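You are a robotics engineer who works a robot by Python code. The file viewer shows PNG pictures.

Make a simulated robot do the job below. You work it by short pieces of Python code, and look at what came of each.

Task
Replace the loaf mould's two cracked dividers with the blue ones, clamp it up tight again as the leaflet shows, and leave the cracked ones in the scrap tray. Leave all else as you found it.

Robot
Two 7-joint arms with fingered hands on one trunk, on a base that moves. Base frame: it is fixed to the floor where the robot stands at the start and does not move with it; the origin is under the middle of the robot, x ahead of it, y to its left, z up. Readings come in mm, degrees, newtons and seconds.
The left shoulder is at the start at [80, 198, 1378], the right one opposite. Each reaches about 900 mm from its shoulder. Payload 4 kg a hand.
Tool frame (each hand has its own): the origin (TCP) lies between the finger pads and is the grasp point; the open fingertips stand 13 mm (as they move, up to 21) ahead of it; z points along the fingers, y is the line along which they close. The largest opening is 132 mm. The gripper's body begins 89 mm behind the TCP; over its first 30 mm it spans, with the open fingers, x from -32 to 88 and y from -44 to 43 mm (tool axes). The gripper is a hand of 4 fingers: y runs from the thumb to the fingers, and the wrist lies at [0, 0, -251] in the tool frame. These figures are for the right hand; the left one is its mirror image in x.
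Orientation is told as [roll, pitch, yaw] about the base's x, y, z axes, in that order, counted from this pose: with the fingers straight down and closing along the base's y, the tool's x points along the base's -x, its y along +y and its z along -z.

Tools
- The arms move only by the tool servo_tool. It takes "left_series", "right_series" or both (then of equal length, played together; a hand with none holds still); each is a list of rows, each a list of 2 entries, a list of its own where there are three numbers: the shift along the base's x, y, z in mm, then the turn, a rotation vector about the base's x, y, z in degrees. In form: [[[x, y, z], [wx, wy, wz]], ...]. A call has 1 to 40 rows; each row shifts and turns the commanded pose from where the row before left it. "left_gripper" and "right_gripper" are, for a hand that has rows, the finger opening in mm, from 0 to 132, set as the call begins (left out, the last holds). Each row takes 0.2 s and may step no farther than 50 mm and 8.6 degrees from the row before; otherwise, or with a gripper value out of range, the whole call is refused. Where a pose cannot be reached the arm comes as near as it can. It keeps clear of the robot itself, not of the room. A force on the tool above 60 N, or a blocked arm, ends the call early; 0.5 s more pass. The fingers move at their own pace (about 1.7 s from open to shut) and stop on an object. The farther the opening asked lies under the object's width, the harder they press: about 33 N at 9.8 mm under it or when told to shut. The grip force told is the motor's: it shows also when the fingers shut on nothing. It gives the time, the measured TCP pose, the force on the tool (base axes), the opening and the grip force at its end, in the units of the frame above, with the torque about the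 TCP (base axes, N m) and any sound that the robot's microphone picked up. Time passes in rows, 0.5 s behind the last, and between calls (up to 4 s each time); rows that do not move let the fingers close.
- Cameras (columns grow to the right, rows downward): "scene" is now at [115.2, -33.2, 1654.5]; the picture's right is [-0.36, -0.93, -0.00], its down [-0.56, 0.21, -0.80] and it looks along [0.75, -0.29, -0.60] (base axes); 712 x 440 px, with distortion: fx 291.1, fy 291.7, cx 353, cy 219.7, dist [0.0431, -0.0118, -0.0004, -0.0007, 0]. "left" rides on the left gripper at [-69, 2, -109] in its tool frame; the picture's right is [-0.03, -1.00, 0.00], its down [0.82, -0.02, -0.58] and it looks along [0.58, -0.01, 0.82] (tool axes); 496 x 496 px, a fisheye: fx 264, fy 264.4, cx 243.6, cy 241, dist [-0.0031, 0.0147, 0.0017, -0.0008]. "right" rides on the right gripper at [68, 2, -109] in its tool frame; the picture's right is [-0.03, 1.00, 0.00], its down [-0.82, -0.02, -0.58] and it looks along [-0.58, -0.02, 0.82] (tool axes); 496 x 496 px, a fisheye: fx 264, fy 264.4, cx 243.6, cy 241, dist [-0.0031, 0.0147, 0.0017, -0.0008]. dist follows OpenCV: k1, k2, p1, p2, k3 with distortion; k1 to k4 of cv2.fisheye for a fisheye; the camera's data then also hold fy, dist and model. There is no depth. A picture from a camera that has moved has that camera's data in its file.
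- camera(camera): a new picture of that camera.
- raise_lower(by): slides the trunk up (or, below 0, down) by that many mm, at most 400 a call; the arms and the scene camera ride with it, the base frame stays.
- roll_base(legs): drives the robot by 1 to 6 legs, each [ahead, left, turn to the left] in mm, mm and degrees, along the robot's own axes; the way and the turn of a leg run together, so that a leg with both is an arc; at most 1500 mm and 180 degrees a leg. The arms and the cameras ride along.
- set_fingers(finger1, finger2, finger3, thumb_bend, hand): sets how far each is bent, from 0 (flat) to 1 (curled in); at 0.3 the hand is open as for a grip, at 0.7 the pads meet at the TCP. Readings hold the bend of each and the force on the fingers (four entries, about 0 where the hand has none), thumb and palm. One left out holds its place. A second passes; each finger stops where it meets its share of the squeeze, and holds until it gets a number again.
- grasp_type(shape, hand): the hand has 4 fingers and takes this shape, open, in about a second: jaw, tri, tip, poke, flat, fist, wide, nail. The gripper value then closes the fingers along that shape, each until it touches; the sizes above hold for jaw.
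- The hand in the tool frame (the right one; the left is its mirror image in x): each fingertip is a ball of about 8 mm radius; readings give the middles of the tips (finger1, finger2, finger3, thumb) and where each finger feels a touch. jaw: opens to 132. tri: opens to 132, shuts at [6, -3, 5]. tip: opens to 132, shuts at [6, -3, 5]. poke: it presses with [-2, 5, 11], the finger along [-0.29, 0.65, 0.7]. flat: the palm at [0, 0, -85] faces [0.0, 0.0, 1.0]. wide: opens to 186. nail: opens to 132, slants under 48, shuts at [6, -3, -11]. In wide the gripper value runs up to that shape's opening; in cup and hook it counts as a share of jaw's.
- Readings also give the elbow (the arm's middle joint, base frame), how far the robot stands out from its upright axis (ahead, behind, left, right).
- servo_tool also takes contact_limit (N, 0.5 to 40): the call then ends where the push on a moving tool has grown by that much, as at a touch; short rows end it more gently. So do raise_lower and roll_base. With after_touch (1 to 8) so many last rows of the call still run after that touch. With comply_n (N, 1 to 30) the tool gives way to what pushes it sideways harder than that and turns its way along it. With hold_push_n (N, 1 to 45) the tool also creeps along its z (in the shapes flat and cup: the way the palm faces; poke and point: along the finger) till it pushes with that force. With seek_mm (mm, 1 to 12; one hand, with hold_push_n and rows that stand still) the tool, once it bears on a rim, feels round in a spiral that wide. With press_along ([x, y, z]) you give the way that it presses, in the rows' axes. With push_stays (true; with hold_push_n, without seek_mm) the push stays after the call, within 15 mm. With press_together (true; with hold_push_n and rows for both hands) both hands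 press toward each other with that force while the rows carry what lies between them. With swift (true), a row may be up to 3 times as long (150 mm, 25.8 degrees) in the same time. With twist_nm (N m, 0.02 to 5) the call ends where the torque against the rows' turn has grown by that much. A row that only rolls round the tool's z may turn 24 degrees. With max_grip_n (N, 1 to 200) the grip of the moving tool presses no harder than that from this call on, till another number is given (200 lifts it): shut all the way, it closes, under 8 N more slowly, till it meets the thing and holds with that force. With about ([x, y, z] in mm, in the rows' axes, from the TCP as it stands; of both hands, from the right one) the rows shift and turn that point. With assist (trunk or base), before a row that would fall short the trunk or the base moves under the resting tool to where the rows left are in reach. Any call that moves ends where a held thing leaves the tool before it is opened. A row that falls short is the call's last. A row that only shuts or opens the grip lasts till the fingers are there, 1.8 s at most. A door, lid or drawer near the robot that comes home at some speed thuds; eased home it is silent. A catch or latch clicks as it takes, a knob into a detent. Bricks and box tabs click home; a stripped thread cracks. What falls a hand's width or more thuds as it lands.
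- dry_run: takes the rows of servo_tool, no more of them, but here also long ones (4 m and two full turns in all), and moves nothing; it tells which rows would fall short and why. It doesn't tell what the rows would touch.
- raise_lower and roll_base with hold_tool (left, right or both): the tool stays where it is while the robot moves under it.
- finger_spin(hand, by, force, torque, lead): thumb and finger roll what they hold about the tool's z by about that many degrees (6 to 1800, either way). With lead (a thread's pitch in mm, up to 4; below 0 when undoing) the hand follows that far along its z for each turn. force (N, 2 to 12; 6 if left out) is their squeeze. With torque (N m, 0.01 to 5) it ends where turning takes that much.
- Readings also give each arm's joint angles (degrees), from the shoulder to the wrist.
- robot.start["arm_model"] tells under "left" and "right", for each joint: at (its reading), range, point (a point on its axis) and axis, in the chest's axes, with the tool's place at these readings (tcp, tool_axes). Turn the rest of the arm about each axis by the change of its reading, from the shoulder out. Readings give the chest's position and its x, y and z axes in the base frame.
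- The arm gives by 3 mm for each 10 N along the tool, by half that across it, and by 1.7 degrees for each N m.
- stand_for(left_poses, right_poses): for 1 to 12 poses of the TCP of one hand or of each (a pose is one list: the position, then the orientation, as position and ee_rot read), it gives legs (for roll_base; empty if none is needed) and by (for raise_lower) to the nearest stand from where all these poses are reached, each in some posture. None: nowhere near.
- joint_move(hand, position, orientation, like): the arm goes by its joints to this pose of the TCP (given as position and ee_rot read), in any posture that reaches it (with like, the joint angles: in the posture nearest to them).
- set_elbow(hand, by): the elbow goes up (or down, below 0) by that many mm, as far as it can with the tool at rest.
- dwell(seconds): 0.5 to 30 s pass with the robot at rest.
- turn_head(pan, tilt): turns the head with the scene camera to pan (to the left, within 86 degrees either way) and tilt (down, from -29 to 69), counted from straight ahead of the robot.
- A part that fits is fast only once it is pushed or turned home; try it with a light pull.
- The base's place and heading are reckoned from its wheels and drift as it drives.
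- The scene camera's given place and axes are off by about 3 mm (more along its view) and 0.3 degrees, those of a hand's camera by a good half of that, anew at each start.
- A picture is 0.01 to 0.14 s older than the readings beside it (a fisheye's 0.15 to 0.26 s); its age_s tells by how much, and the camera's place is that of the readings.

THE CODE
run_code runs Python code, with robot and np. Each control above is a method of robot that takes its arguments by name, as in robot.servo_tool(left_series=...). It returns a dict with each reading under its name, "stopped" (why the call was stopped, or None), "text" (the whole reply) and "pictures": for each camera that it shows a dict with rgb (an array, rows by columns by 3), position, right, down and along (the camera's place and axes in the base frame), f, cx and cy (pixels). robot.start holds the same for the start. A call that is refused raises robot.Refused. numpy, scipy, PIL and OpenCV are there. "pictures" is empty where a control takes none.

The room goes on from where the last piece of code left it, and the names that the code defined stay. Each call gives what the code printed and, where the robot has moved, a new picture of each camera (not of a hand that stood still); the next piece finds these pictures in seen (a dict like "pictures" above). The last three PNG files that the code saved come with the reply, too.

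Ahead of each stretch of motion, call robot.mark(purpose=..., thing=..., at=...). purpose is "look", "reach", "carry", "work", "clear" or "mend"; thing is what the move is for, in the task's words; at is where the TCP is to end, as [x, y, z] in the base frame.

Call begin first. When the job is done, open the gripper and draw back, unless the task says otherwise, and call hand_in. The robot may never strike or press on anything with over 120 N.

Request:
begin()

```text
The code runs in /workdir/runs/start0.
clock: 0.0
left_position: [635.3, -21.3, 1083.8]
left_ee_rot: [0.0, -0.1, -0.1]
left_ft_force: [-0.3, -0.7, 0.2]
left_moment: [0.01, 0.0, 0.01]
left_width: 132.1
left_grasp_force: 0.0
left_shape: jaw
left_bend: [0.3, 0.3, 0.3, 0.3]
left_finger forces: [0.0, 0.0, 0.0, 0.0, 0.0, 0.0]
left_fingertips: [[-17.9, 74.8, 4.9], [16.9, 74.2, 5.1], [18.2, -74.0, 4.5], [-17.8, -73.5, 4.8]]
left_joint angles: [-21.5, 57.5, 2.1, 56.8, 111.7, 157.5, -136.8]
left_elbow: [364.2, 85.6, 1235.9]
right_position: [289.1, -410.3, 987.6]
right_ee_rot: [0.1, 0.1, 0.1]
right_ft_force: [0.0, -0.1, 0.1]
right_moment: [0.02, 0.0, 0.02]
right_width: 132.0
right_grasp_force: 0.0
right_shape: jaw
right_bend: [0.3, 0.3, 0.3, 0.3]
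right_finger forces: [0.1, 0.1, 0.0, 0.1, 0.1, 0.1]
right_fingertips: [[17.4, 73.5, 5.1], [-17.4, 74.0, 5.1], [-17.8, -73.7, 5.1], [18.0, -74.2, 5.5]]
right_joint angles: [45.6, -40.8, 72.6, 86.3, 105.9, 163.8, -29.8]
right_elbow: [84.8, -204.3, 1127.4]
trunk travel left (down, up): [-788.0, 52.0]
robot x, y, heading: [1.8, -1.7, -0.2]
stands out: [731.0, 275.0, 284.0, 493.0]
chest position: [3.5, -1.7, 1378.7]
chest axes: [[1.0, 0.0, -0.0023], [0.0, 1.0, 0.0011], [0.0023, -0.0011, 1.0]]
head pan, tilt: [-21.1, 36.4]
at 0 s; pictures: scene, right, left
```

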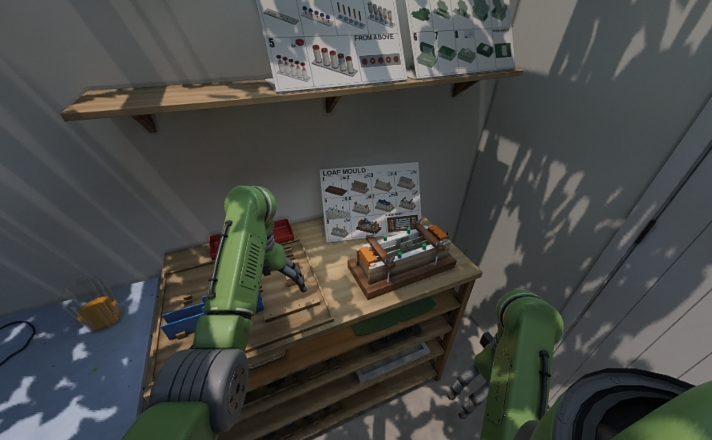

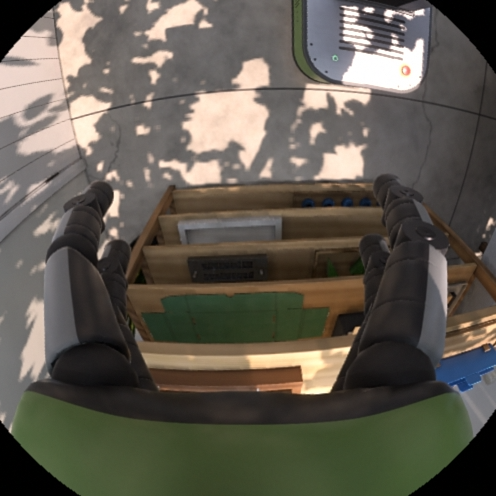

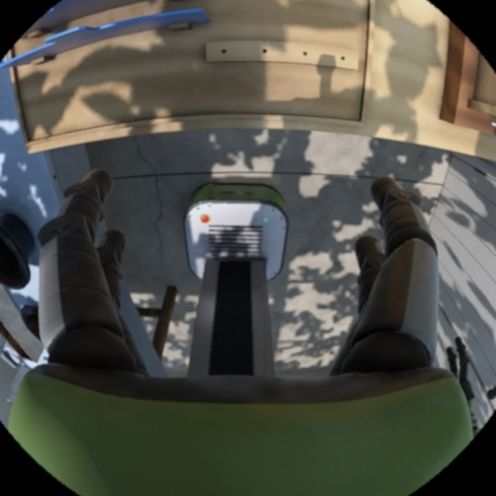

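```python
import numpy as np, cv2, os, json
from PIL import Image
print(robot.start.keys())
print(robot.start['pictures']['scene'].keys())
for k,v in robot.start['pictures'].items():
    print(k,{a:b for a,b in v.items() if a!='rgb'})
def crop(img,box,s,name):
    im=Image.fromarray(img).crop(box); im=im.resize((int(im.width*s),int(im.height*s)),Image.LANCZOS); im.save(name)
sc=robot.start['pictures']['scene']['rgb']
crop(sc,(310,150,470,310),6,'a.png')
crop(sc,(140,170,360,380),5,'b.png')
print(robot.start['arm_model'])
print(os.listdir('.'))
```

```text
dict_keys(['stopped', 'text', 'clock', 'left_position', 'left_ee_rot', 'left_ft_force', 'left_moment', 'left_width', 'left_grasp_force', 'left_shape', 'left_bend', 'left_finger forces', 'left_fingertips', 'left_joint angles', 'left_elbow', 'right_position', 'right_ee_rot', 'right_ft_force', 'right_moment', 'right_width', 'right_grasp_force', 'right_shape', 'right_bend', 'right_finger forces', 'right_fingertips', 'right_joint angles', 'right_elbow', 'trunk travel left (down, up)', 'robot x, y, heading', 'stands out', 'chest position', 'chest axes', 'head pan, tilt', 'pictures', 'arm_model'])
dict_keys(['position', 'right', 'down', 'along', 'f', 'cx', 'cy', 'fy', 'dist', 'model', 'age_s', 'rgb'])
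scene {'position': array([ 115.2,  -33.2, 1654.5]), 'right': array([-3.607e-01, -9.327e-01, -2.000e-04]), 'down': array([-0.5553,  0.2149, -0.8034]), 'along': array([ 0.7494, -0.2897, -0.5954]), 'f': 291.1, 'cx': 353.0, 'cy': 219.7, 'fy': 291.7, 'dist': array([ 0.0431, -0.0118, -0.0004, -0.0007,  0.    ]), 'model': 'radial', 'age_s': 0.022}
right {'position': array([ 220.1, -407.3, 1095.5]), 'right': array([2.580e-02, 9.997e-01, 8.000e-04]), 'down': array([ 0.8163, -0.0215,  0.5772]), 'along': array([ 0.577 , -0.0143, -0.8166]), 'f': 264.0, 'cx': 243.6, 'cy': 241.0, 'fy': 264.4, 'dist': array([-0.0031,  0.0147,  0.0017, -0.0008]), 'model': 'fisheye', 'age_s': 0.189}
left {'position': array([ 705.4,  -18.7, 1191.8]), 'right': array([ 2.490e-02, -9.997e-01, -4.000e-04]), 'down': array([-0.8167, -0.0206,  0.5767]), 'along': array([-0.5765, -0.014 , -0.8169]), 'f': 264.0, 'cx': 243.6, 'cy': 241.0, 'fy': 264.4, 'dist': array([-0.0031,  0.0147,  0.0017, -0.0008]), 'model': 'fisheye', 'age_s': 0.175}
{'left': {'at': [-21.45, 57.48, 2.11, 56.78, 111.73, 157.45, -136.8], 'range': [[-107.0, 107.0], [-66.0, 124.0], [-26.0, 95.0], [2.0, 147.0], [-164.0, 164.0], [-164.0, 164.0], [-172.0, 172.0]], 'point': [[76.6, 199.1, 100.2], [76.9, 199.0, 0.1], [208.9, 147.1, -89.8], [360.7, 87.4, -143.4], [457.0, 49.6, -132.0], [629.8, -18.3, -39.4], [630.1, -18.5, -109.4]], 'axis': [[-0.0023, 0.0011, 1.0], [-0.3658, -0.9307, 0.0002], [-0.3658, -0.9307, 0.0002], [-0.3658, -0.9307, 0.0002], [-0.8329, 0.3272, -0.4463], [-0.6334, 0.5935, 0.4965], [-0.0041, 0.0018, 1.0]], 'slides': [False, False, False, False, False, False, False], 'tcp': [630.9, -18.8, -290.8], 'tool_axes': [[-1.0, -0.0003, -0.0041], [-0.0003, 1.0, -0.0018], [0.0041, -0.0018, -1.0]]}, 'right': {'at': [45.65, -40.82, 72.57, 86.34, 105.89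, 163.84, -29.78], 'range': [[-107.0, 107.0], [-66.0, 124.0], [-26.0, 95.0], [2.0, 147.0], [-164.0, 164.0], [-164.0, 164.0], [-172.0, 172.0]], 'point': [[76.6, -196.0, 100.6], [76.9, -196.1, 0.5], [0.4, -117.7, -126.8], [83.9, -202.9, -250.4], [155.9, -276.6, -236.0], [283.7, -407.4, -137.9], [283.9, -407.5, -207.9]], 'axis': [[0.0023, -0.0011, -1.0], [-0.7151, -0.6991, -0.0009], [-0.7151, -0.6991, -0.0009], [-0.7151, -0.6991, -0.0009], [0.6156, -0.6303, 0.4729], [0.7533, -0.4307, -0.4971], [0.0035, -0.0011, -1.0]], 'slides': [False, False, False, False, False, False, False], 'tcp': [284.5, -407.7, -389.2], 'tool_axes': [[-1.0, -0.0001, -0.0035], [-0.0001, 1.0, -0.0011], [0.0035, -0.0011, -1.0]]}}
['now.json', '.link', '.new', 'a.png', '.mark', '.shown', 'printed.txt', 'pics', 'b.png']
at 0 s; pictures: a.png, b.png
```

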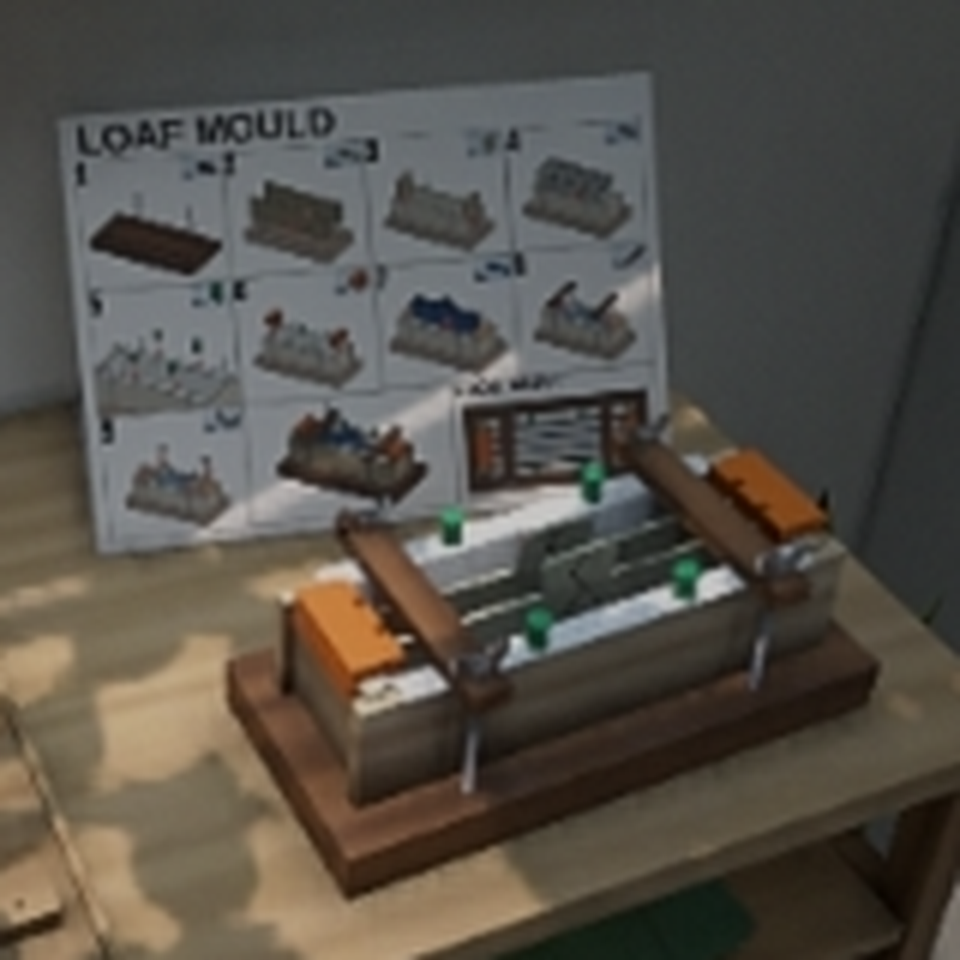

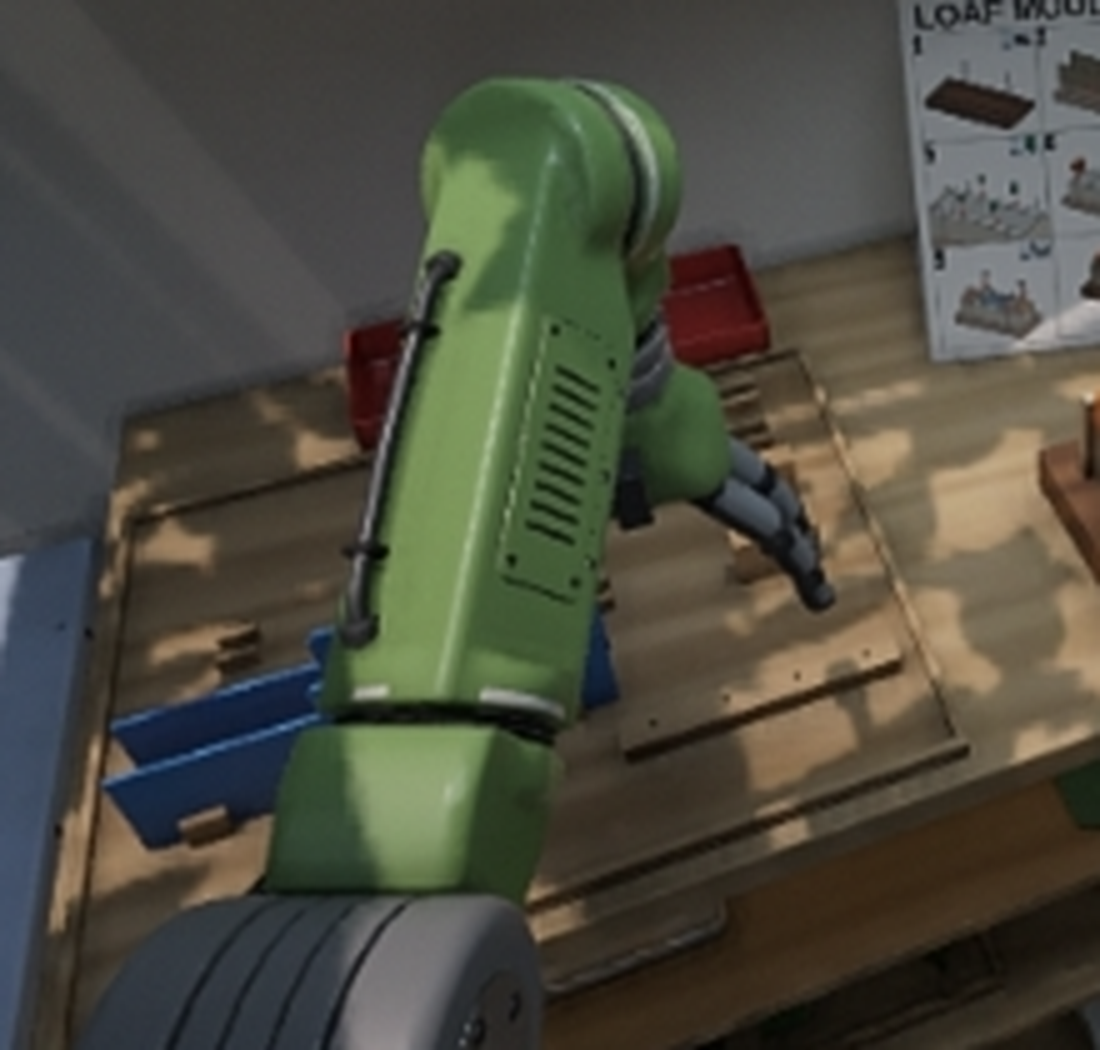

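```python
from scipy.spatial.transform import Rotation as Rot
def Kof(p): return np.array([[p['f'],0,p['cx']],[0,p['fy'],p['cy']],[0,0,1.]])
def Rof(p):
    M=np.array([p['right'],p['down'],p['along']],float).T
    u,s,vt=np.linalg.svd(M); return u@vt
def ray(p,uv):
    uv=np.array(uv,float).reshape(-1,1,2)
    if p['model']=='fisheye':
        x=(uv[:,0,0]-p['cx'])/p['f']; y=(uv[:,0,1]-p['cy'])/p['fy']
        td=np.hypot(x,y); th=td.copy(); k=p['dist']
        for _ in range(20):
            th=td/(1+k[0]*th**2+k[1]*th**4+k[2]*th**6+k[3]*th**8)
        s=np.sin(th)/np.maximum(td,1e-9)
        d=np.c_[x*s,y*s,np.cos(th)]
    else:
        n=cv2.undistortPoints(uv,Kof(p),np.array(p['dist'],float)).reshape(-1,2)
        d=np.c_[n,np.ones(len(n))]; d/=np.linalg.norm(d,axis=1)[:,None]
    return d@Rof(p).T
def proj(p,X):
    X=np.array(X,float).reshape(-1,3)
    c=(X-np.array(p['position']))@Rof(p)
    if p['model']=='fisheye':
        r=np.hypot(c[:,0],c[:,1]); th=np.arctan2(r,c[:,2]); k=p['dist']
        td=th*(1+k[0]*th**2+k[1]*th**4+k[2]*th**6+k[3]*th**8)
        s=td/np.maximum(r,1e-9)
        return np.c_[p['cx']+p['f']*c[:,0]*s,p['cy']+p['fy']*c[:,1]*s]
    uv,_=cv2.projectPoints(c,np.zeros(3),np.zeros(3),Kof(p),np.array(p['dist'],float))
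    return uv.reshape(-1,2)
def onz(p,uv,z):
    d=ray(p,uv); o=np.array(p['position']); t=(z-o[2])/d[:,2]
    return o+d*t[:,None]
def tri(*obs):
    A=np.zeros((3,3)); b=np.zeros(3); L=[]
    for p,uv in obs:
        d=ray(p,uv)[0]; o=np.array(p['position']); M=np.eye(3)-np.outer(d,d); A+=M; b+=M@o; L.append((M,o))
    X=np.linalg.solve(A,b)
    return X.round(1),[round(float(np.linalg.norm(M@(X-o))),1) for M,o in L]
def avg(cam,n=6):
    ims=[]
    for i in range(n):
        r=robot.camera(camera=cam); p=r['pictures'][cam]; ims.append(p['rgb'].astype(float))
    p=dict(p); p['rgb']=np.clip(np.mean(ims,0),0,255).astype(np.uint8); return p
from PIL import ImageDraw
def zoom(p,box,s,name,gamma=1.0,pts=None,grid=10):
    img=p['rgb'] if isinstance(p,dict) else p
    img=(255*(img/255.)**gamma).astype(np.uint8)
    im=Image.fromarray(img).crop(box); im=im.resize((int(im.width*s),int(im.height*s)),Image.BICUBIC)
    d=ImageDraw.Draw(im)
    if grid:
        for u in range((box[0]//grid+1)*grid,box[2],grid):
            x=(u+0.5-box[0])*s; d.line([x,0,x,6],fill=(255,255,0)); d.text((x-8,7),str(u),fill=(255,255,0))
        for v in range((box[1]//grid+1)*grid,box[3],grid):
            y=(v+0.5-box[1])*s; d.line([0,y,6,y],fill=(255,255,0)); d.text((8,y-5),str(v),fill=(255,255,0))
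    if pts is not None:
        for u,v in pts:
            x=(u+0.5-box[0])*s; y=(v+0.5-box[1])*s
            d.line([x-4,y,x+4,y],fill=(255,0,255)); d.line([x,y-4,x,y+4],fill=(255,0,255))
    im.save(name)
def unz(box,s,*xy):
    return [(box[0]+x/s-0.5,box[1]+y/s-0.5) for x,y in xy]
np.set_printoptions(suppress=True,precision=1,linewidth=160)
S0=avg('scene'); L0=avg('left'); R0=avg('right')
print(robot.camera(camera='scene')['clock'])
for a,b in zip(unz((140,170),5,(653,722),(726,698),(797,676),(866,653)),[(224,51),(264.5,51),(305,53.5),(343,57.5)]):
    print(tri((S0,a),(L0,b)))
zoom(S0,(315,155,430,250),9,'a.png',0.8)
zoom(S0,(340,210,465,305),9,'b.png',0.8)
zoom(L0,(0,0,496,200),2.5,'c.png',0.8,grid=20)
```

```text
Traceback (most recent call last):
  File "code2", line 64, in <module>
    print(robot.camera(camera='scene')['clock'])
          ~~~~~~~~~~~~~~~~~~~~~~~~~~~~^^^^^^^^^
KeyError: 'clock'
at 0 s; pictures: none, as the robot has not moved
```

```python
print(robot.camera(camera='scene')['text'])
for a,b in zip(unz((140,170),5,(653,722),(726,698),(797,676),(866,653)),[(224,51),(264.5,51),(305,53.5),(343,57.5)]):
    print(tri((S0,a),(L0,b)))
zoom(S0,(315,155,430,250),9,'a.png',0.8)
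zoom(S0,(340,210,465,305),9,'b.png',0.8)
zoom(L0,(0,0,496,200),2.5,'c.png',0.8,grid=20)
```

```text
taken
(array([738.8,   5.5, 864.4]), [0.8, 0.8])
(array([739.8, -40.6, 864.7]), [1.0, 1.0])
(array([741. , -87.2, 863.9]), [1.6, 1.6])
(array([ 743. , -134. ,  863.7]), [2.0, 2.0])
at 0 s; pictures: a.png, b.png, c.png
```

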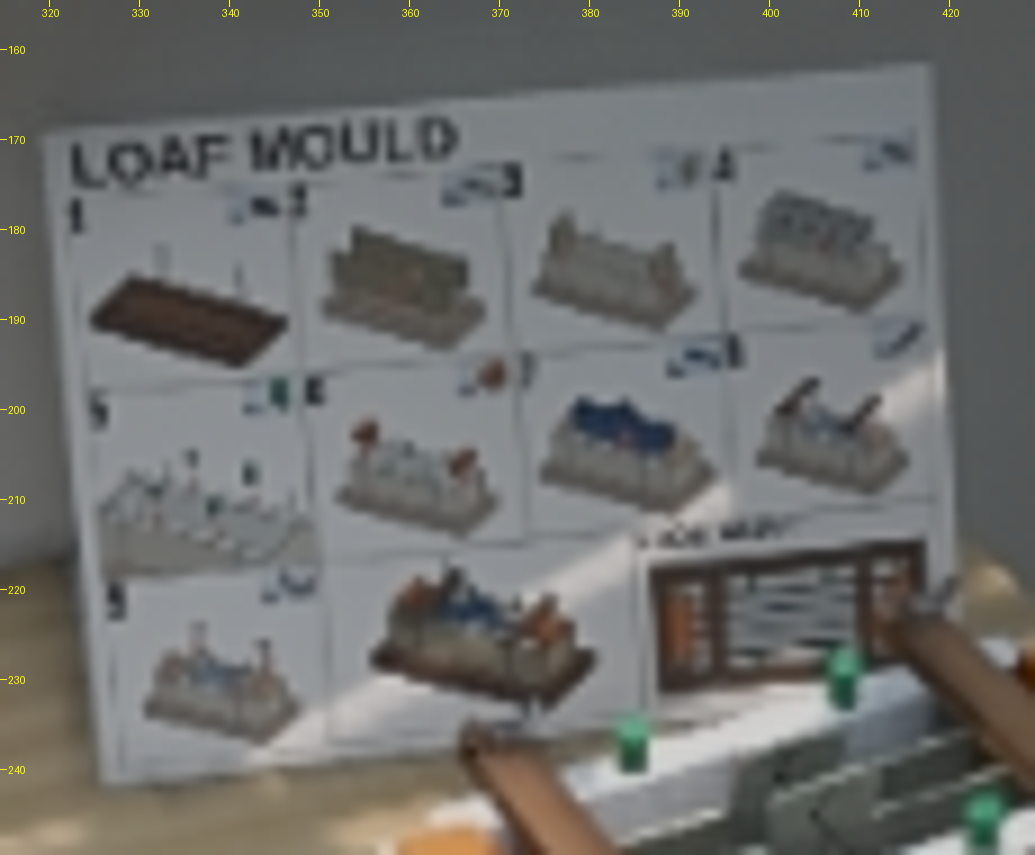

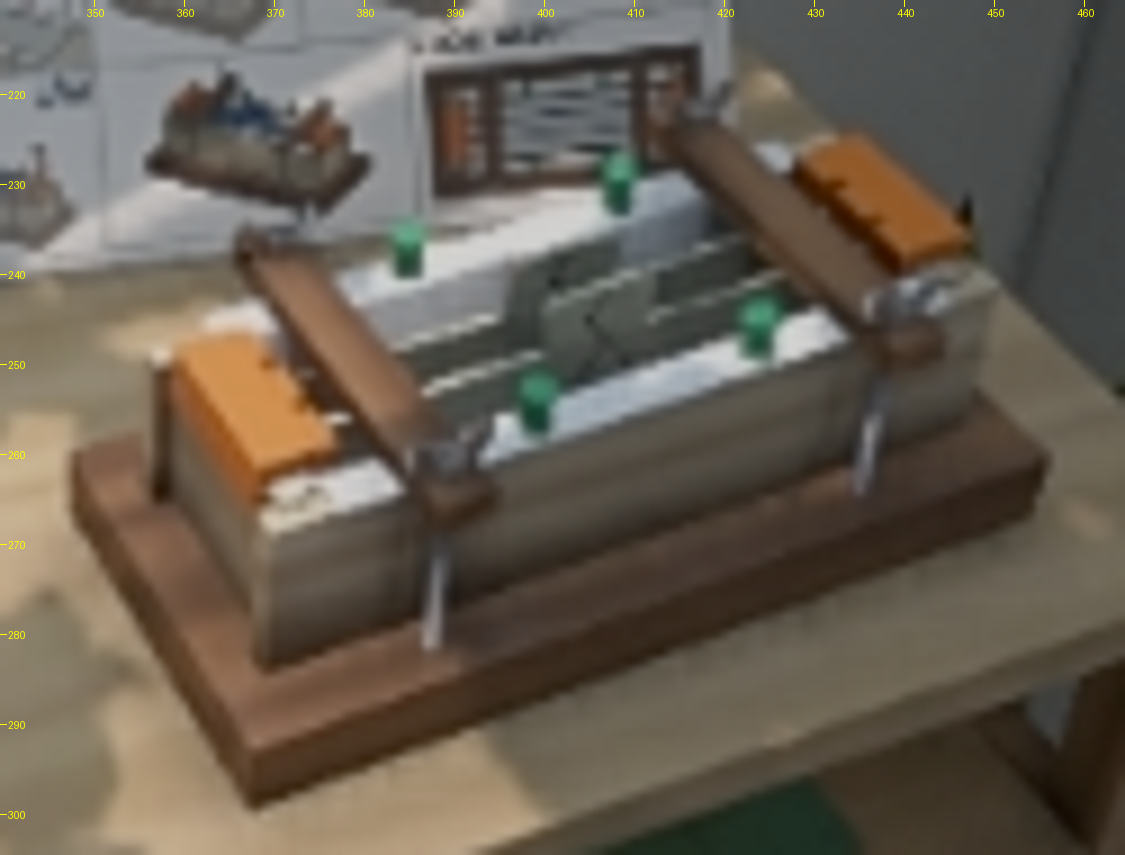

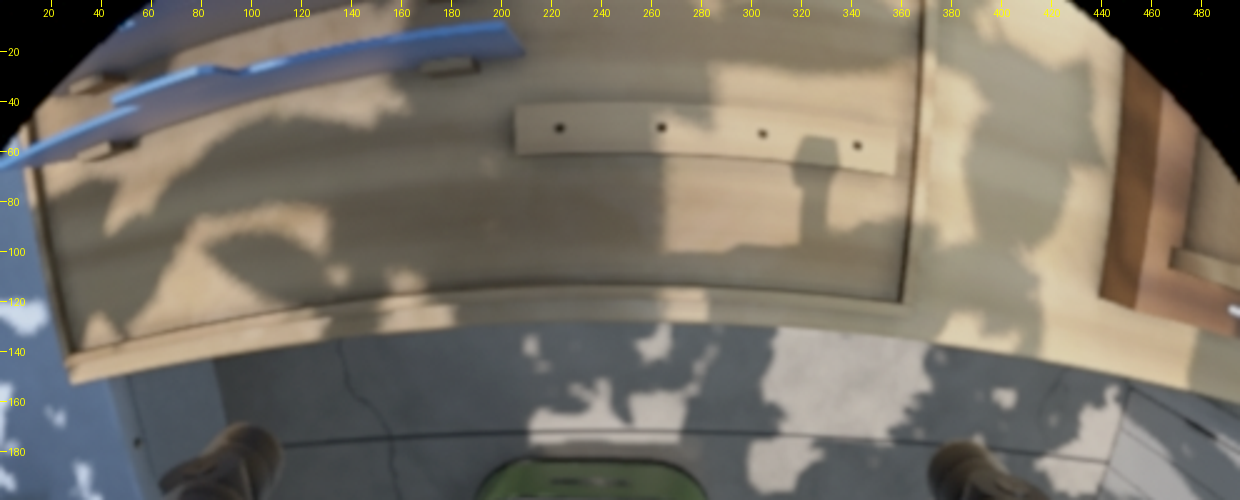

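```python
B=(340,210)
print('base bottom corners', onz(S0,unz(B,9,(73,503),(253,808),(1033,513)),850))
print(tri((S0,unz(B,9,(253,808))[0]),(L0,unz((0,0),2.5,(1099,296))[0])))
print(tri((S0,unz(B,9,(250,752))[0]),(L0,unz((0,0),2.5,(1135,310))[0])))
print(tri((S0,unz(B,9,(270,668))[0]),(L0,unz((0,0),2.5,(1169,268))[0])))
print('base top', onz(S0,unz(B,9,(70,452),(250,752),(1050,457)),876))
print('studs', onz(S0,unz(B,9,(432,650),(860,494)),876))
for z in (940,950,960,970,980): print(z, onz(S0,unz(B,9,(270,520),(450,450),(905,300),(270,240),(700,110)),z).tolist())
print('leaflet', onz(S0,[(326,242),(421,229)],850))
print('table', onz(S0,[(482,273),(165,253),(425,216),(249,370),(146,390)],850))
print('board', onz(S0,unz((140,170),5,(968,750),(798,352),(130,515)),854))
print('tray', onz(S0,unz((140,170),5,(345,335),(735,245),(770,320),(362,430)),880))
print('blue', onz(S0,unz((140,170),5,(148,850),(620,700)),856))
print('shelf', onz(S0,[(63,114),(523,71)],1350))
```

```text
base bottom corners [[ 861.7 -299.6  850. ]
 [ 688.7 -307.9  850. ]
 [ 710.9 -676.   850. ]]
(array([ 693.7, -311.1,  845.1]), [1.7, 1.7])
(array([ 692.7, -308.7,  881.1]), [2.8, 2.8])
(array([ 723.8, -329.5,  882.4]), [0.8, 0.8])
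base top [[ 865.8 -300.1  876. ]
 [ 693.9 -308.1  876. ]
 [ 715.9 -681.8  876. ]]
studs [[ 713.8 -393.4  876. ]
 [ 725.8 -595.7  876. ]]
940 [[743.2628904172902, -335.68507707209403, 940.0], [752.2388999328657, -415.54082941538303, 940.0], [763.5260708757322, -630.2907142927007, 939.9999999999999], [893.0559890085818, -401.6334367922402, 940.0], [906.9425459280117, -620.236499242986, 940.0]]
950 [[734.472647024466, -331.45155604939157, 950.0], [743.323030094757, -410.18966315344625, 950.0], [754.4522280363236, -621.9339513214942, 950.0], [882.1692711778109, -396.47691563349645, 950.0], [895.861474606416, -612.0204530674368, 950.0]]
960 [[725.6824036316418, -327.21803502668905, 960.0], [734.4071602566482, -404.83849689150946, 960.0], [745.3783851969152, -613.5771883502878, 960.0], [871.28255334704, -391.32039447475273, 960.0], [884.7804032848203, -603.8044068918878, 960.0]]
970 [[716.8921602388176, -322.98451400398653, 970.0], [725.4912904185396, -399.4873306295727, 970.0], [736.3045423575069, -605.2204253790813, 969.9999999999999], [860.395835516269, -386.16387331600896, 970.0], [873.6993319632246, -595.5883607163386, 970.0]]
980 [[708.1019168459934, -318.750992981284, 980.0], [716.5754205804309, -394.1361643676359, 980.0], [727.2306995180984, -596.8636624078748, 980.0], [849.5091176854983, -381.0073521572653, 980.0], [862.6182606416289, -587.3723145407895, 980.0]]
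leaflet [[1022.1 -262.   850. ]
 [ 954.1 -681.3  850. ]]
table [[ 647.2 -750.4  850. ]
 [1189.9  350.1  850. ]
 [1032.5 -751.5  850. ]
 [ 591.7   85.1  850. ]
 [ 637.6  331.9  850. ]]
board [[ 653.9 -174.3  854. ]
 [1071.5 -159.2  854. ]
 [1067.9  334.2  854. ]]
tray [[1196.   185.   880. ]
 [1205.9 -135.3  880. ]
 [1089.5 -142.4  880. ]
 [1070.6  172.1  880. ]]
blue [[766.1 291.7 856. ]
 [770.2  24.2 856. ]]
shelf [[ 1367.3   483.9  1350. ]
 [ 1399.8 -1491.7  1350. ]]
at 0 s; pictures: none, as the robot has not moved
```

```python
print('button',tri((L0,(205,218)),(R0,(406,70))))
print('led',tri((L0,(266,219)),(R0,(335,58))))
print('base front', onz(L0,[(237,184)],60), onz(R0,[(370,90)],60))
print('right wall floor', onz(R0,[(57,0),(70,110),(82,175)],0))
print('table legs', onz(R0,[(172,188)],0), onz(S0,[(438,380)],0))
print('front edge',onz(L0,[(237,129),(28,153),(450,150)],847))
zoom(R0,(0,0,496,420),2.2,'a.png',0.8,grid=20)
zoom(S0,(140,180,500,440),3,'b.png',0.7,grid=20)
```

```text
button (array([142.9, 133.7, 240.7]), [5.7, 5.7])
led (array([ 143.5, -124. ,  236.2]), [3.6, 3.6])
base front [[227.5   0.4  60. ]] [[235.   93.2  60. ]]
right wall floor [[ -284.7 -1190.5     0. ]
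 [  247.  -1195.      0. ]
 [  574.7 -1214.1     0. ]]
table legs [[ 687.2 -748.3    0. ]] [[ 667.7 -742.5    0. ]]
front edge [[ 638.5  -11.7  847. ]
 [ 630.4  335.2  847. ]
 [ 649.1 -351.7  847. ]]
at 0 s; pictures: a.png, b.png
```

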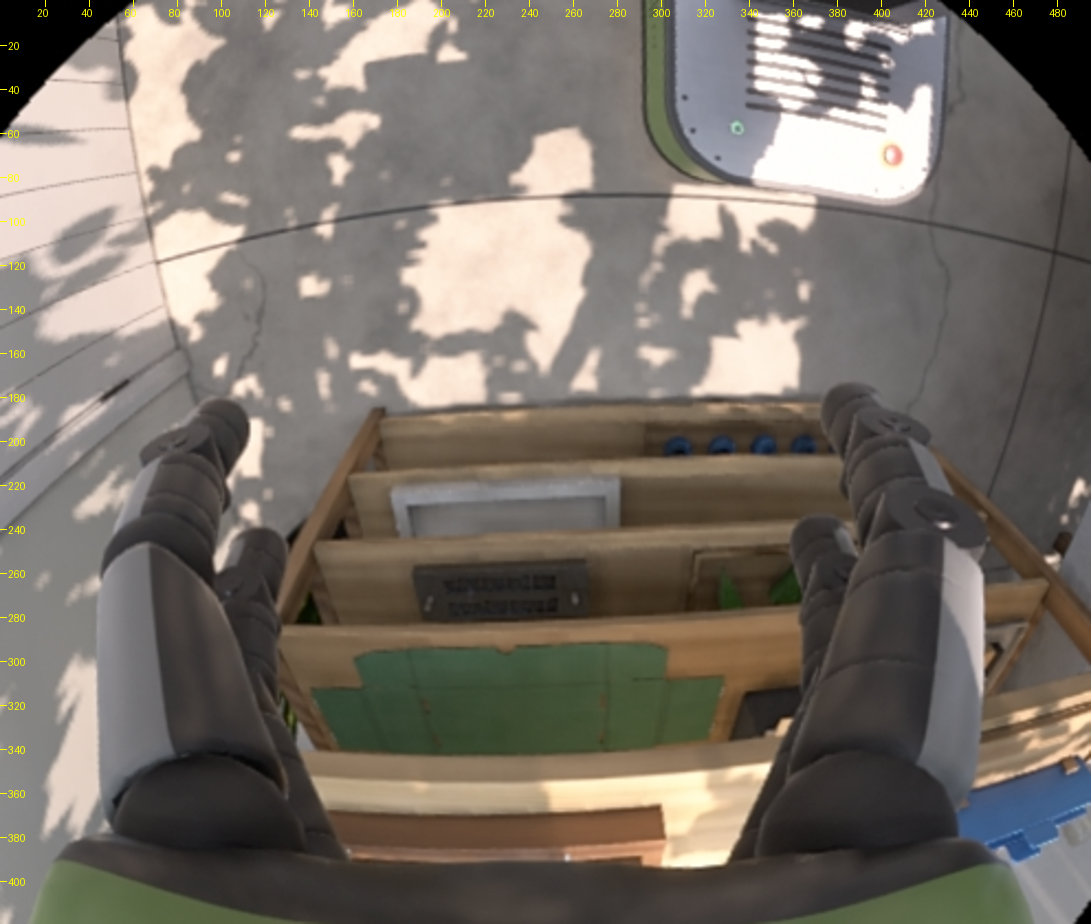

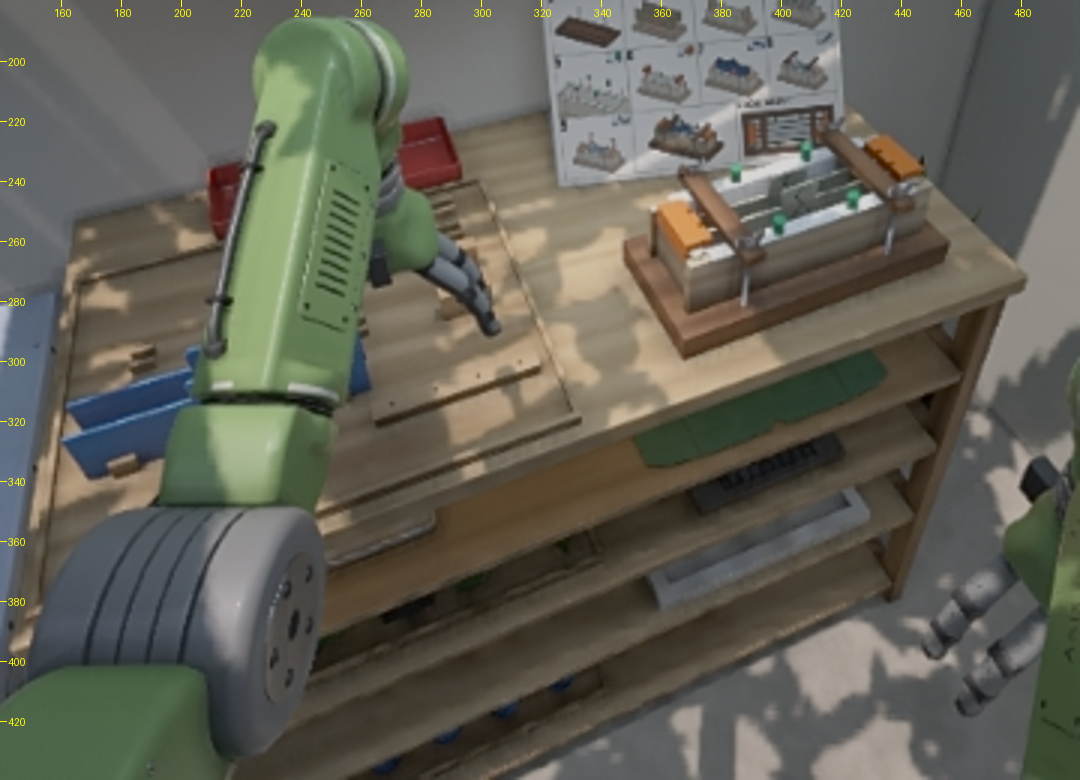

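```python
r=robot.dry_run(left_series=[[[-150,150,0],[0,0,0]],[[-130,150,0],[0,0,0]]]); print(r['text'])
r=robot.stand_for(right_poses=[[[715,-393,985],[0,0,0]],[[726,-596,985],[0,0,0]],[[850,-385,985],[0,0,0]],[[860,-588,985],[0,0,0]],[[790,-490,1100],[0,0,90]]], left_poses=[[[780,160,940],[0,0,90]],[[790,-490,1080],[0,0,-90]]]); print(r['text'])
```

```text
left hand would fall short: row 1, 2 (row 1: joint 3, 6 at its end (1 is at the shoulder); short by 7.0 mm and 0.0 degrees; no clear posture reaches the last pose from here; it does with the base -141.0 mm ahead and 141.0 to the left; it does with the tool turned by [21.0, -21.0, 0.0] degrees about the base axes; with assist the robot looks for a place from which the rows are in reach)
left fingertips at the last pose, as now bent (base frame): [[372.0, 354.0, 1080.0], [336.0, 354.0, 1080.0], [336.0, 206.0, 1080.0], [372.0, 206.0, 1080.0]]
Traceback (most recent call last):
  File "code6", line 3, in <module>
    r=robot.stand_for(right_poses=[[[715,-393,985],[0,0,0]],[[726,-596,985],[0,0,0]],[[850,-385,985],[0,0,0]],[[860,-588,985],[0,0,0]],[[790,-490,1100],[0,0,90]]], left_poses=[[[780,160,940],[0,0,90]],[[790,-490,1080],[0,0,-90]]]); print(r['text'])
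Refused: a pose must be a list of 6 entries
at 0 s; pictures: scene
```

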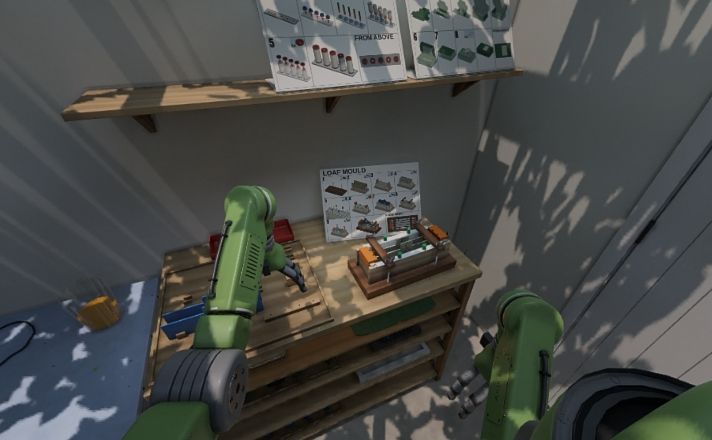

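```python
from scipy.optimize import least_squares
AM=robot.start['arm_model']
R_DOWN=np.diag([-1.,1,-1])
def RofE(e): return Rot.from_euler('xyz',e,degrees=True).as_matrix()@R_DOWN
def EofR(R): return Rot.from_matrix(R@R_DOWN.T).as_euler('xyz',degrees=True)
def rv(v): return Rot.from_rotvec(np.radians(v)).as_matrix()
def fk(h,q,full=False):
    m=AM[h]; R=np.eye(3); t=np.zeros(3); pts=[]
    for i in range(7):
        a=np.array(m['axis'][i]); a=a/np.linalg.norm(a); p=np.array(m['point'][i])
        pts.append(R@p+t)
        Ri=rv(a*(q[i]-m['at'][i])); t=R@(p-Ri@p)+t; R=R@Ri
    P=R@np.array(m['tcp'])+t; Rt=R@np.array(m['tool_axes']).T
    return (P,Rt,pts) if full else (P,Rt)
def ik(h,P,R,chest,q0=None,marg=3):
    m=AM[h]; lo=np.array(m['range'])[:,0]+marg; hi=np.array(m['range'])[:,1]-marg
    q0=np.clip(np.array(m['at'] if q0 is None else q0,float),lo+.1,hi-.1)
    def f(q):
        p,r=fk(h,q); return np.r_[p-(np.array(P)-chest),5*np.degrees(Rot.from_matrix(r@R.T).as_rotvec()),0.002*(q-q0)]
    s=least_squares(f,q0,bounds=(lo,hi),max_nfev=60)
    return s.x,np.linalg.norm(s.fun[:6])
for bx in (200,260,320):
  for cz in (1378,1425):
    ch=np.array([bx,-300,cz]); out=[]
    for P in [(715,-393,985),(715,-393,1040),(726,-596,1040),(850,-385,985),(860,-588,985),(790,-490,1100),(790,-490,960)]:
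        q,e=ik('right',P,RofE([0,0,0]),ch); out.append((round(e),int(q[5])))
    print(bx,cz,out)
r=robot.stand_for(right_poses=[[715,-393,985,0,0,0],[726,-596,1040,0,0,0],[850,-385,985,0,0,0],[860,-588,985,0,0,0],[790,-490,1100,0,0,90]]); print(r['text'])
```

```text
200 1378 [(0, 160), (0, 160), (0, 160), (0, 128), (0, 126), (0, 160), (0, 140)]
200 1425 [(0, 143), (0, 160), (0, 156), (0, 117), (0, 114), (0, 160), (0, 127)]
260 1378 [(0, 160), (0, 160), (0, 160), (0, 144), (0, 142), (0, 160), (0, 150)]
260 1425 [(0, 155), (0, 160), (0, 160), (0, 130), (0, 130), (0, 160), (0, 136)]
320 1378 [(0, 160), (6, 160), (4, 160), (0, 158), (0, 153), (33, 160), (0, 158)]
320 1425 [(0, 160), (0, 160), (0, 160), (0, 141), (0, 140), (0, 160), (0, 141)]
legs: [[300.0, -150.0, 0.0]]
by: 0.0
at 0 s; pictures: scene
```

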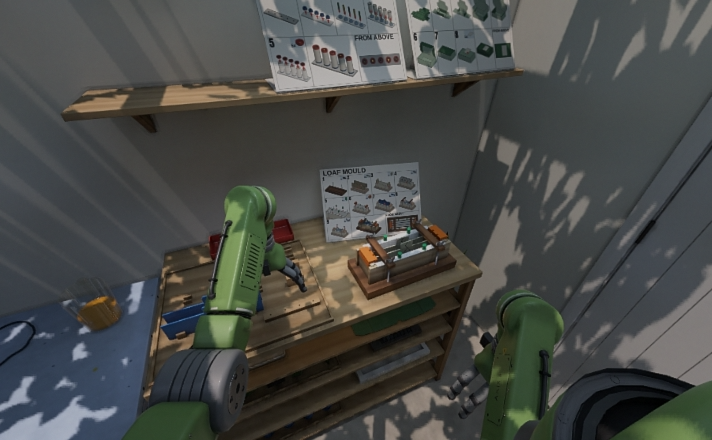

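```python
robot.mark(purpose="reach", thing="loaf mould's wing nuts", at=[569,-630,988])
r=robot.roll_base(legs=[[280,-220,0]]); print(r['text'])
```

```text
clock: 2.9
left_position: [924.0, -244.5, 1084.1]
left_ee_rot: [0.0, 0.2, 0.1]
left_ft_force: [-0.5, -0.7, 0.3]
left_moment: [0.02, -0.03, 0.04]
left_width: 132.1
left_grasp_force: 0.0
left_shape: jaw
left_bend: [0.3, 0.3, 0.3, 0.3]
left_finger forces: [0.0, 0.0, 0.0, 0.1, 0.1, 0.0]
left_fingertips: [[-17.9, 74.8, 4.9], [16.9, 74.2, 5.1], [18.2, -74.0, 4.5], [-17.8, -73.5, 4.8]]
left_joint angles: [-21.5, 57.7, 1.9, 56.6, 111.8, 157.3, -136.7]
left_elbow: [649.8, -135.8, 1234.7]
right_position: [576.4, -634.5, 985.5]
right_ee_rot: [0.2, 0.2, 0.1]
right_ft_force: [0.4, 0.1, -0.5]
right_moment: [0.01, 0.0, -0.02]
right_width: 132.0
right_grasp_force: 0.0
right_shape: jaw
right_bend: [0.3, 0.3, 0.3, 0.3]
right_finger forces: [0.0, 0.0, 0.1, 0.0, 0.1, 0.0]
right_fingertips: [[17.4, 73.5, 5.1], [-17.4, 74.0, 5.1], [-17.8, -73.7, 5.1], [18.0, -74.2, 5.5]]
right_joint angles: [45.6, -40.8, 72.8, 86.0, 105.8, 163.9, -29.9]
right_elbow: [375.3, -424.0, 1127.5]
trunk travel left (down, up): [-788.0, 52.0]
robot x, y, heading: [283.4, -225.0, 0.1]
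stands out: [732.0, 275.0, 283.0, 494.0]
chest position: [291.1, -226.3, 1377.4]
chest axes: [[1.0, 0.0004, -0.0032], [-0.0004, 1.0, 0.0019], [0.0032, -0.0019, 1.0]]
head pan, tilt: [-21.1, 36.4]
at 3 s; pictures: scene, right, left
```

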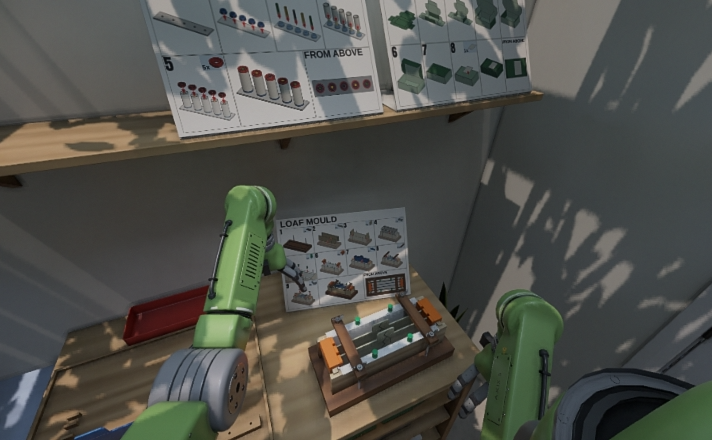

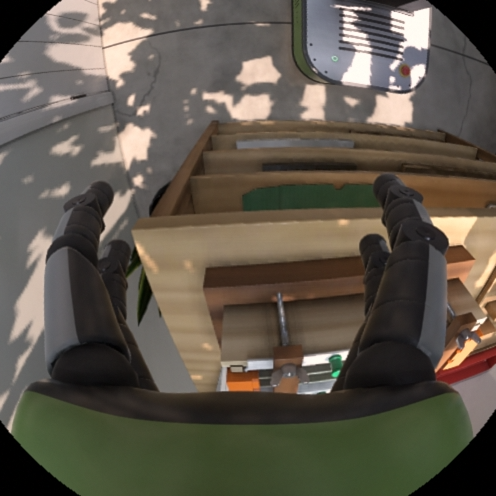

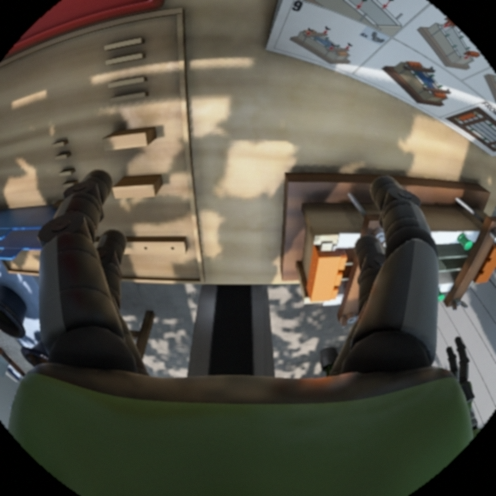

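```python
S1=avg('scene',8); L1=avg('left',8); R1=avg('right',8)
zoom(S1,(270,200,420,315),8,'a.png',0.8)
zoom(S1,(300,285,460,420),7,'b.png',0.8)
zoom(R1,(190,250,496,400),4,'c.png',0.8)
```

```text
at 3 s; pictures: a.png, b.png, c.png
```

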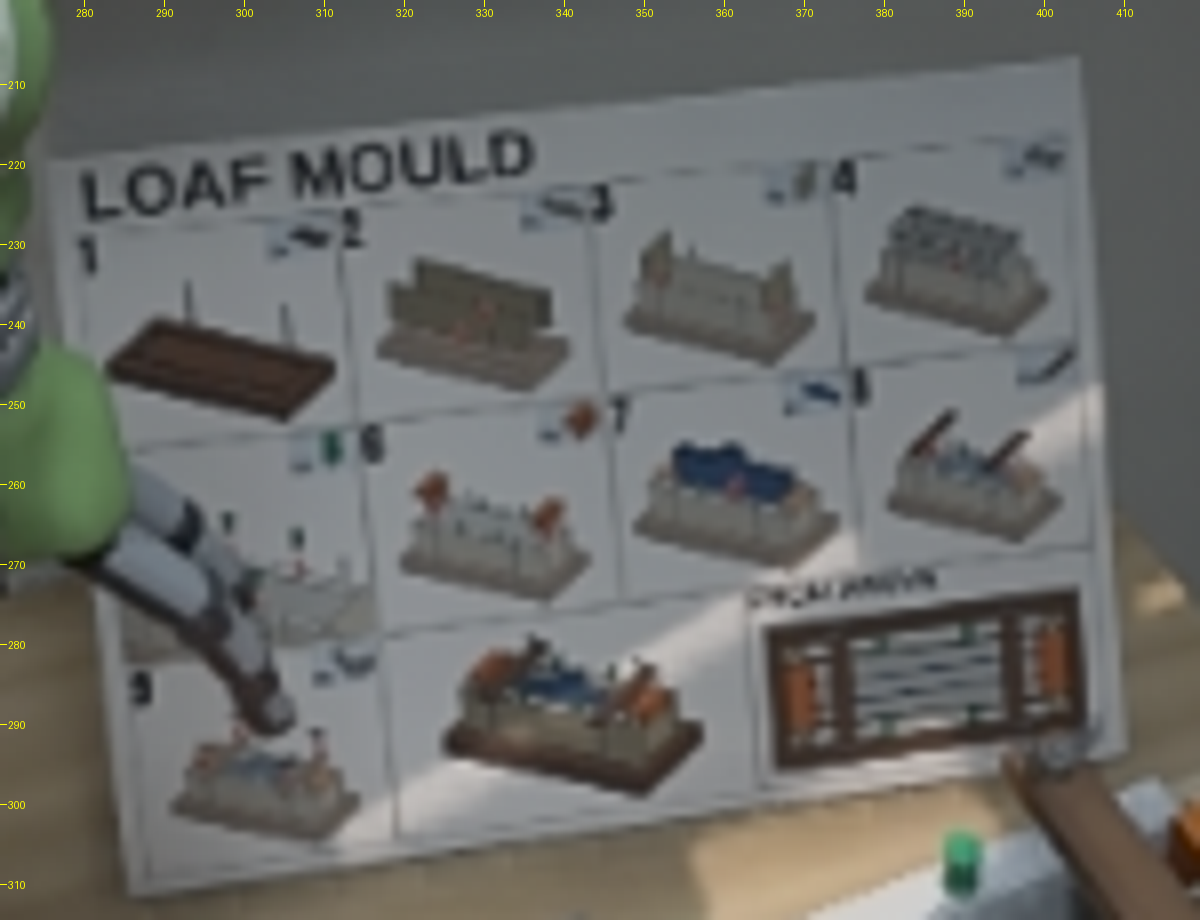

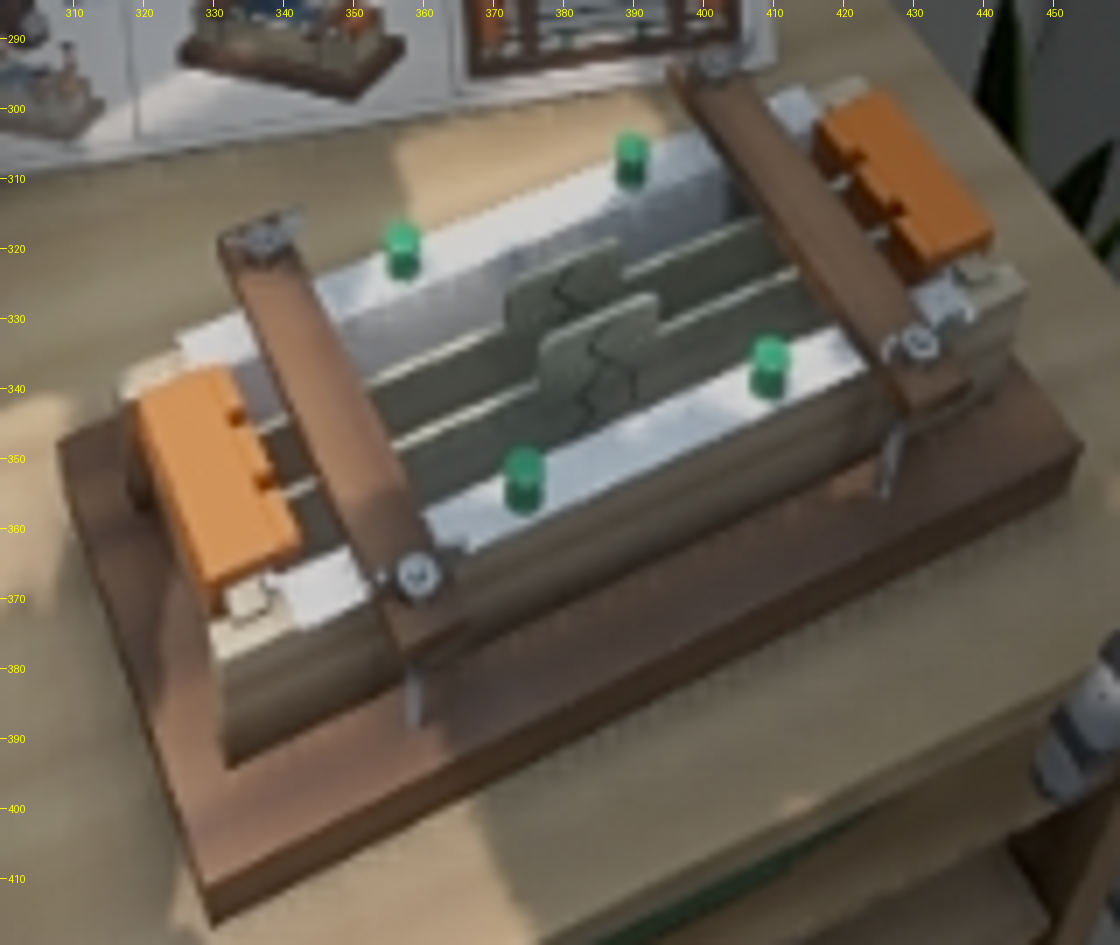

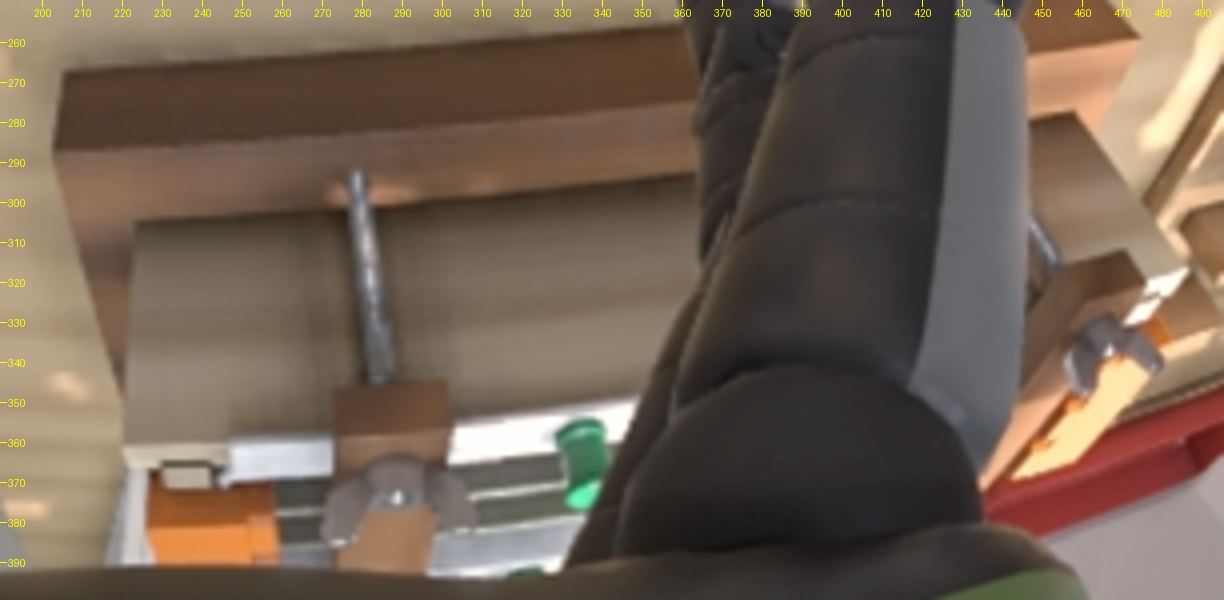

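```python
zoom(L1,(260,0,496,170),5,'a.png',0.8)
zoom(L1,(270,160,496,330),5,'b.png',0.8)
zoom(L1,(0,0,250,300),4,'c.png',0.8)
```

```text
at 3 s; pictures: a.png, b.png, c.png
```

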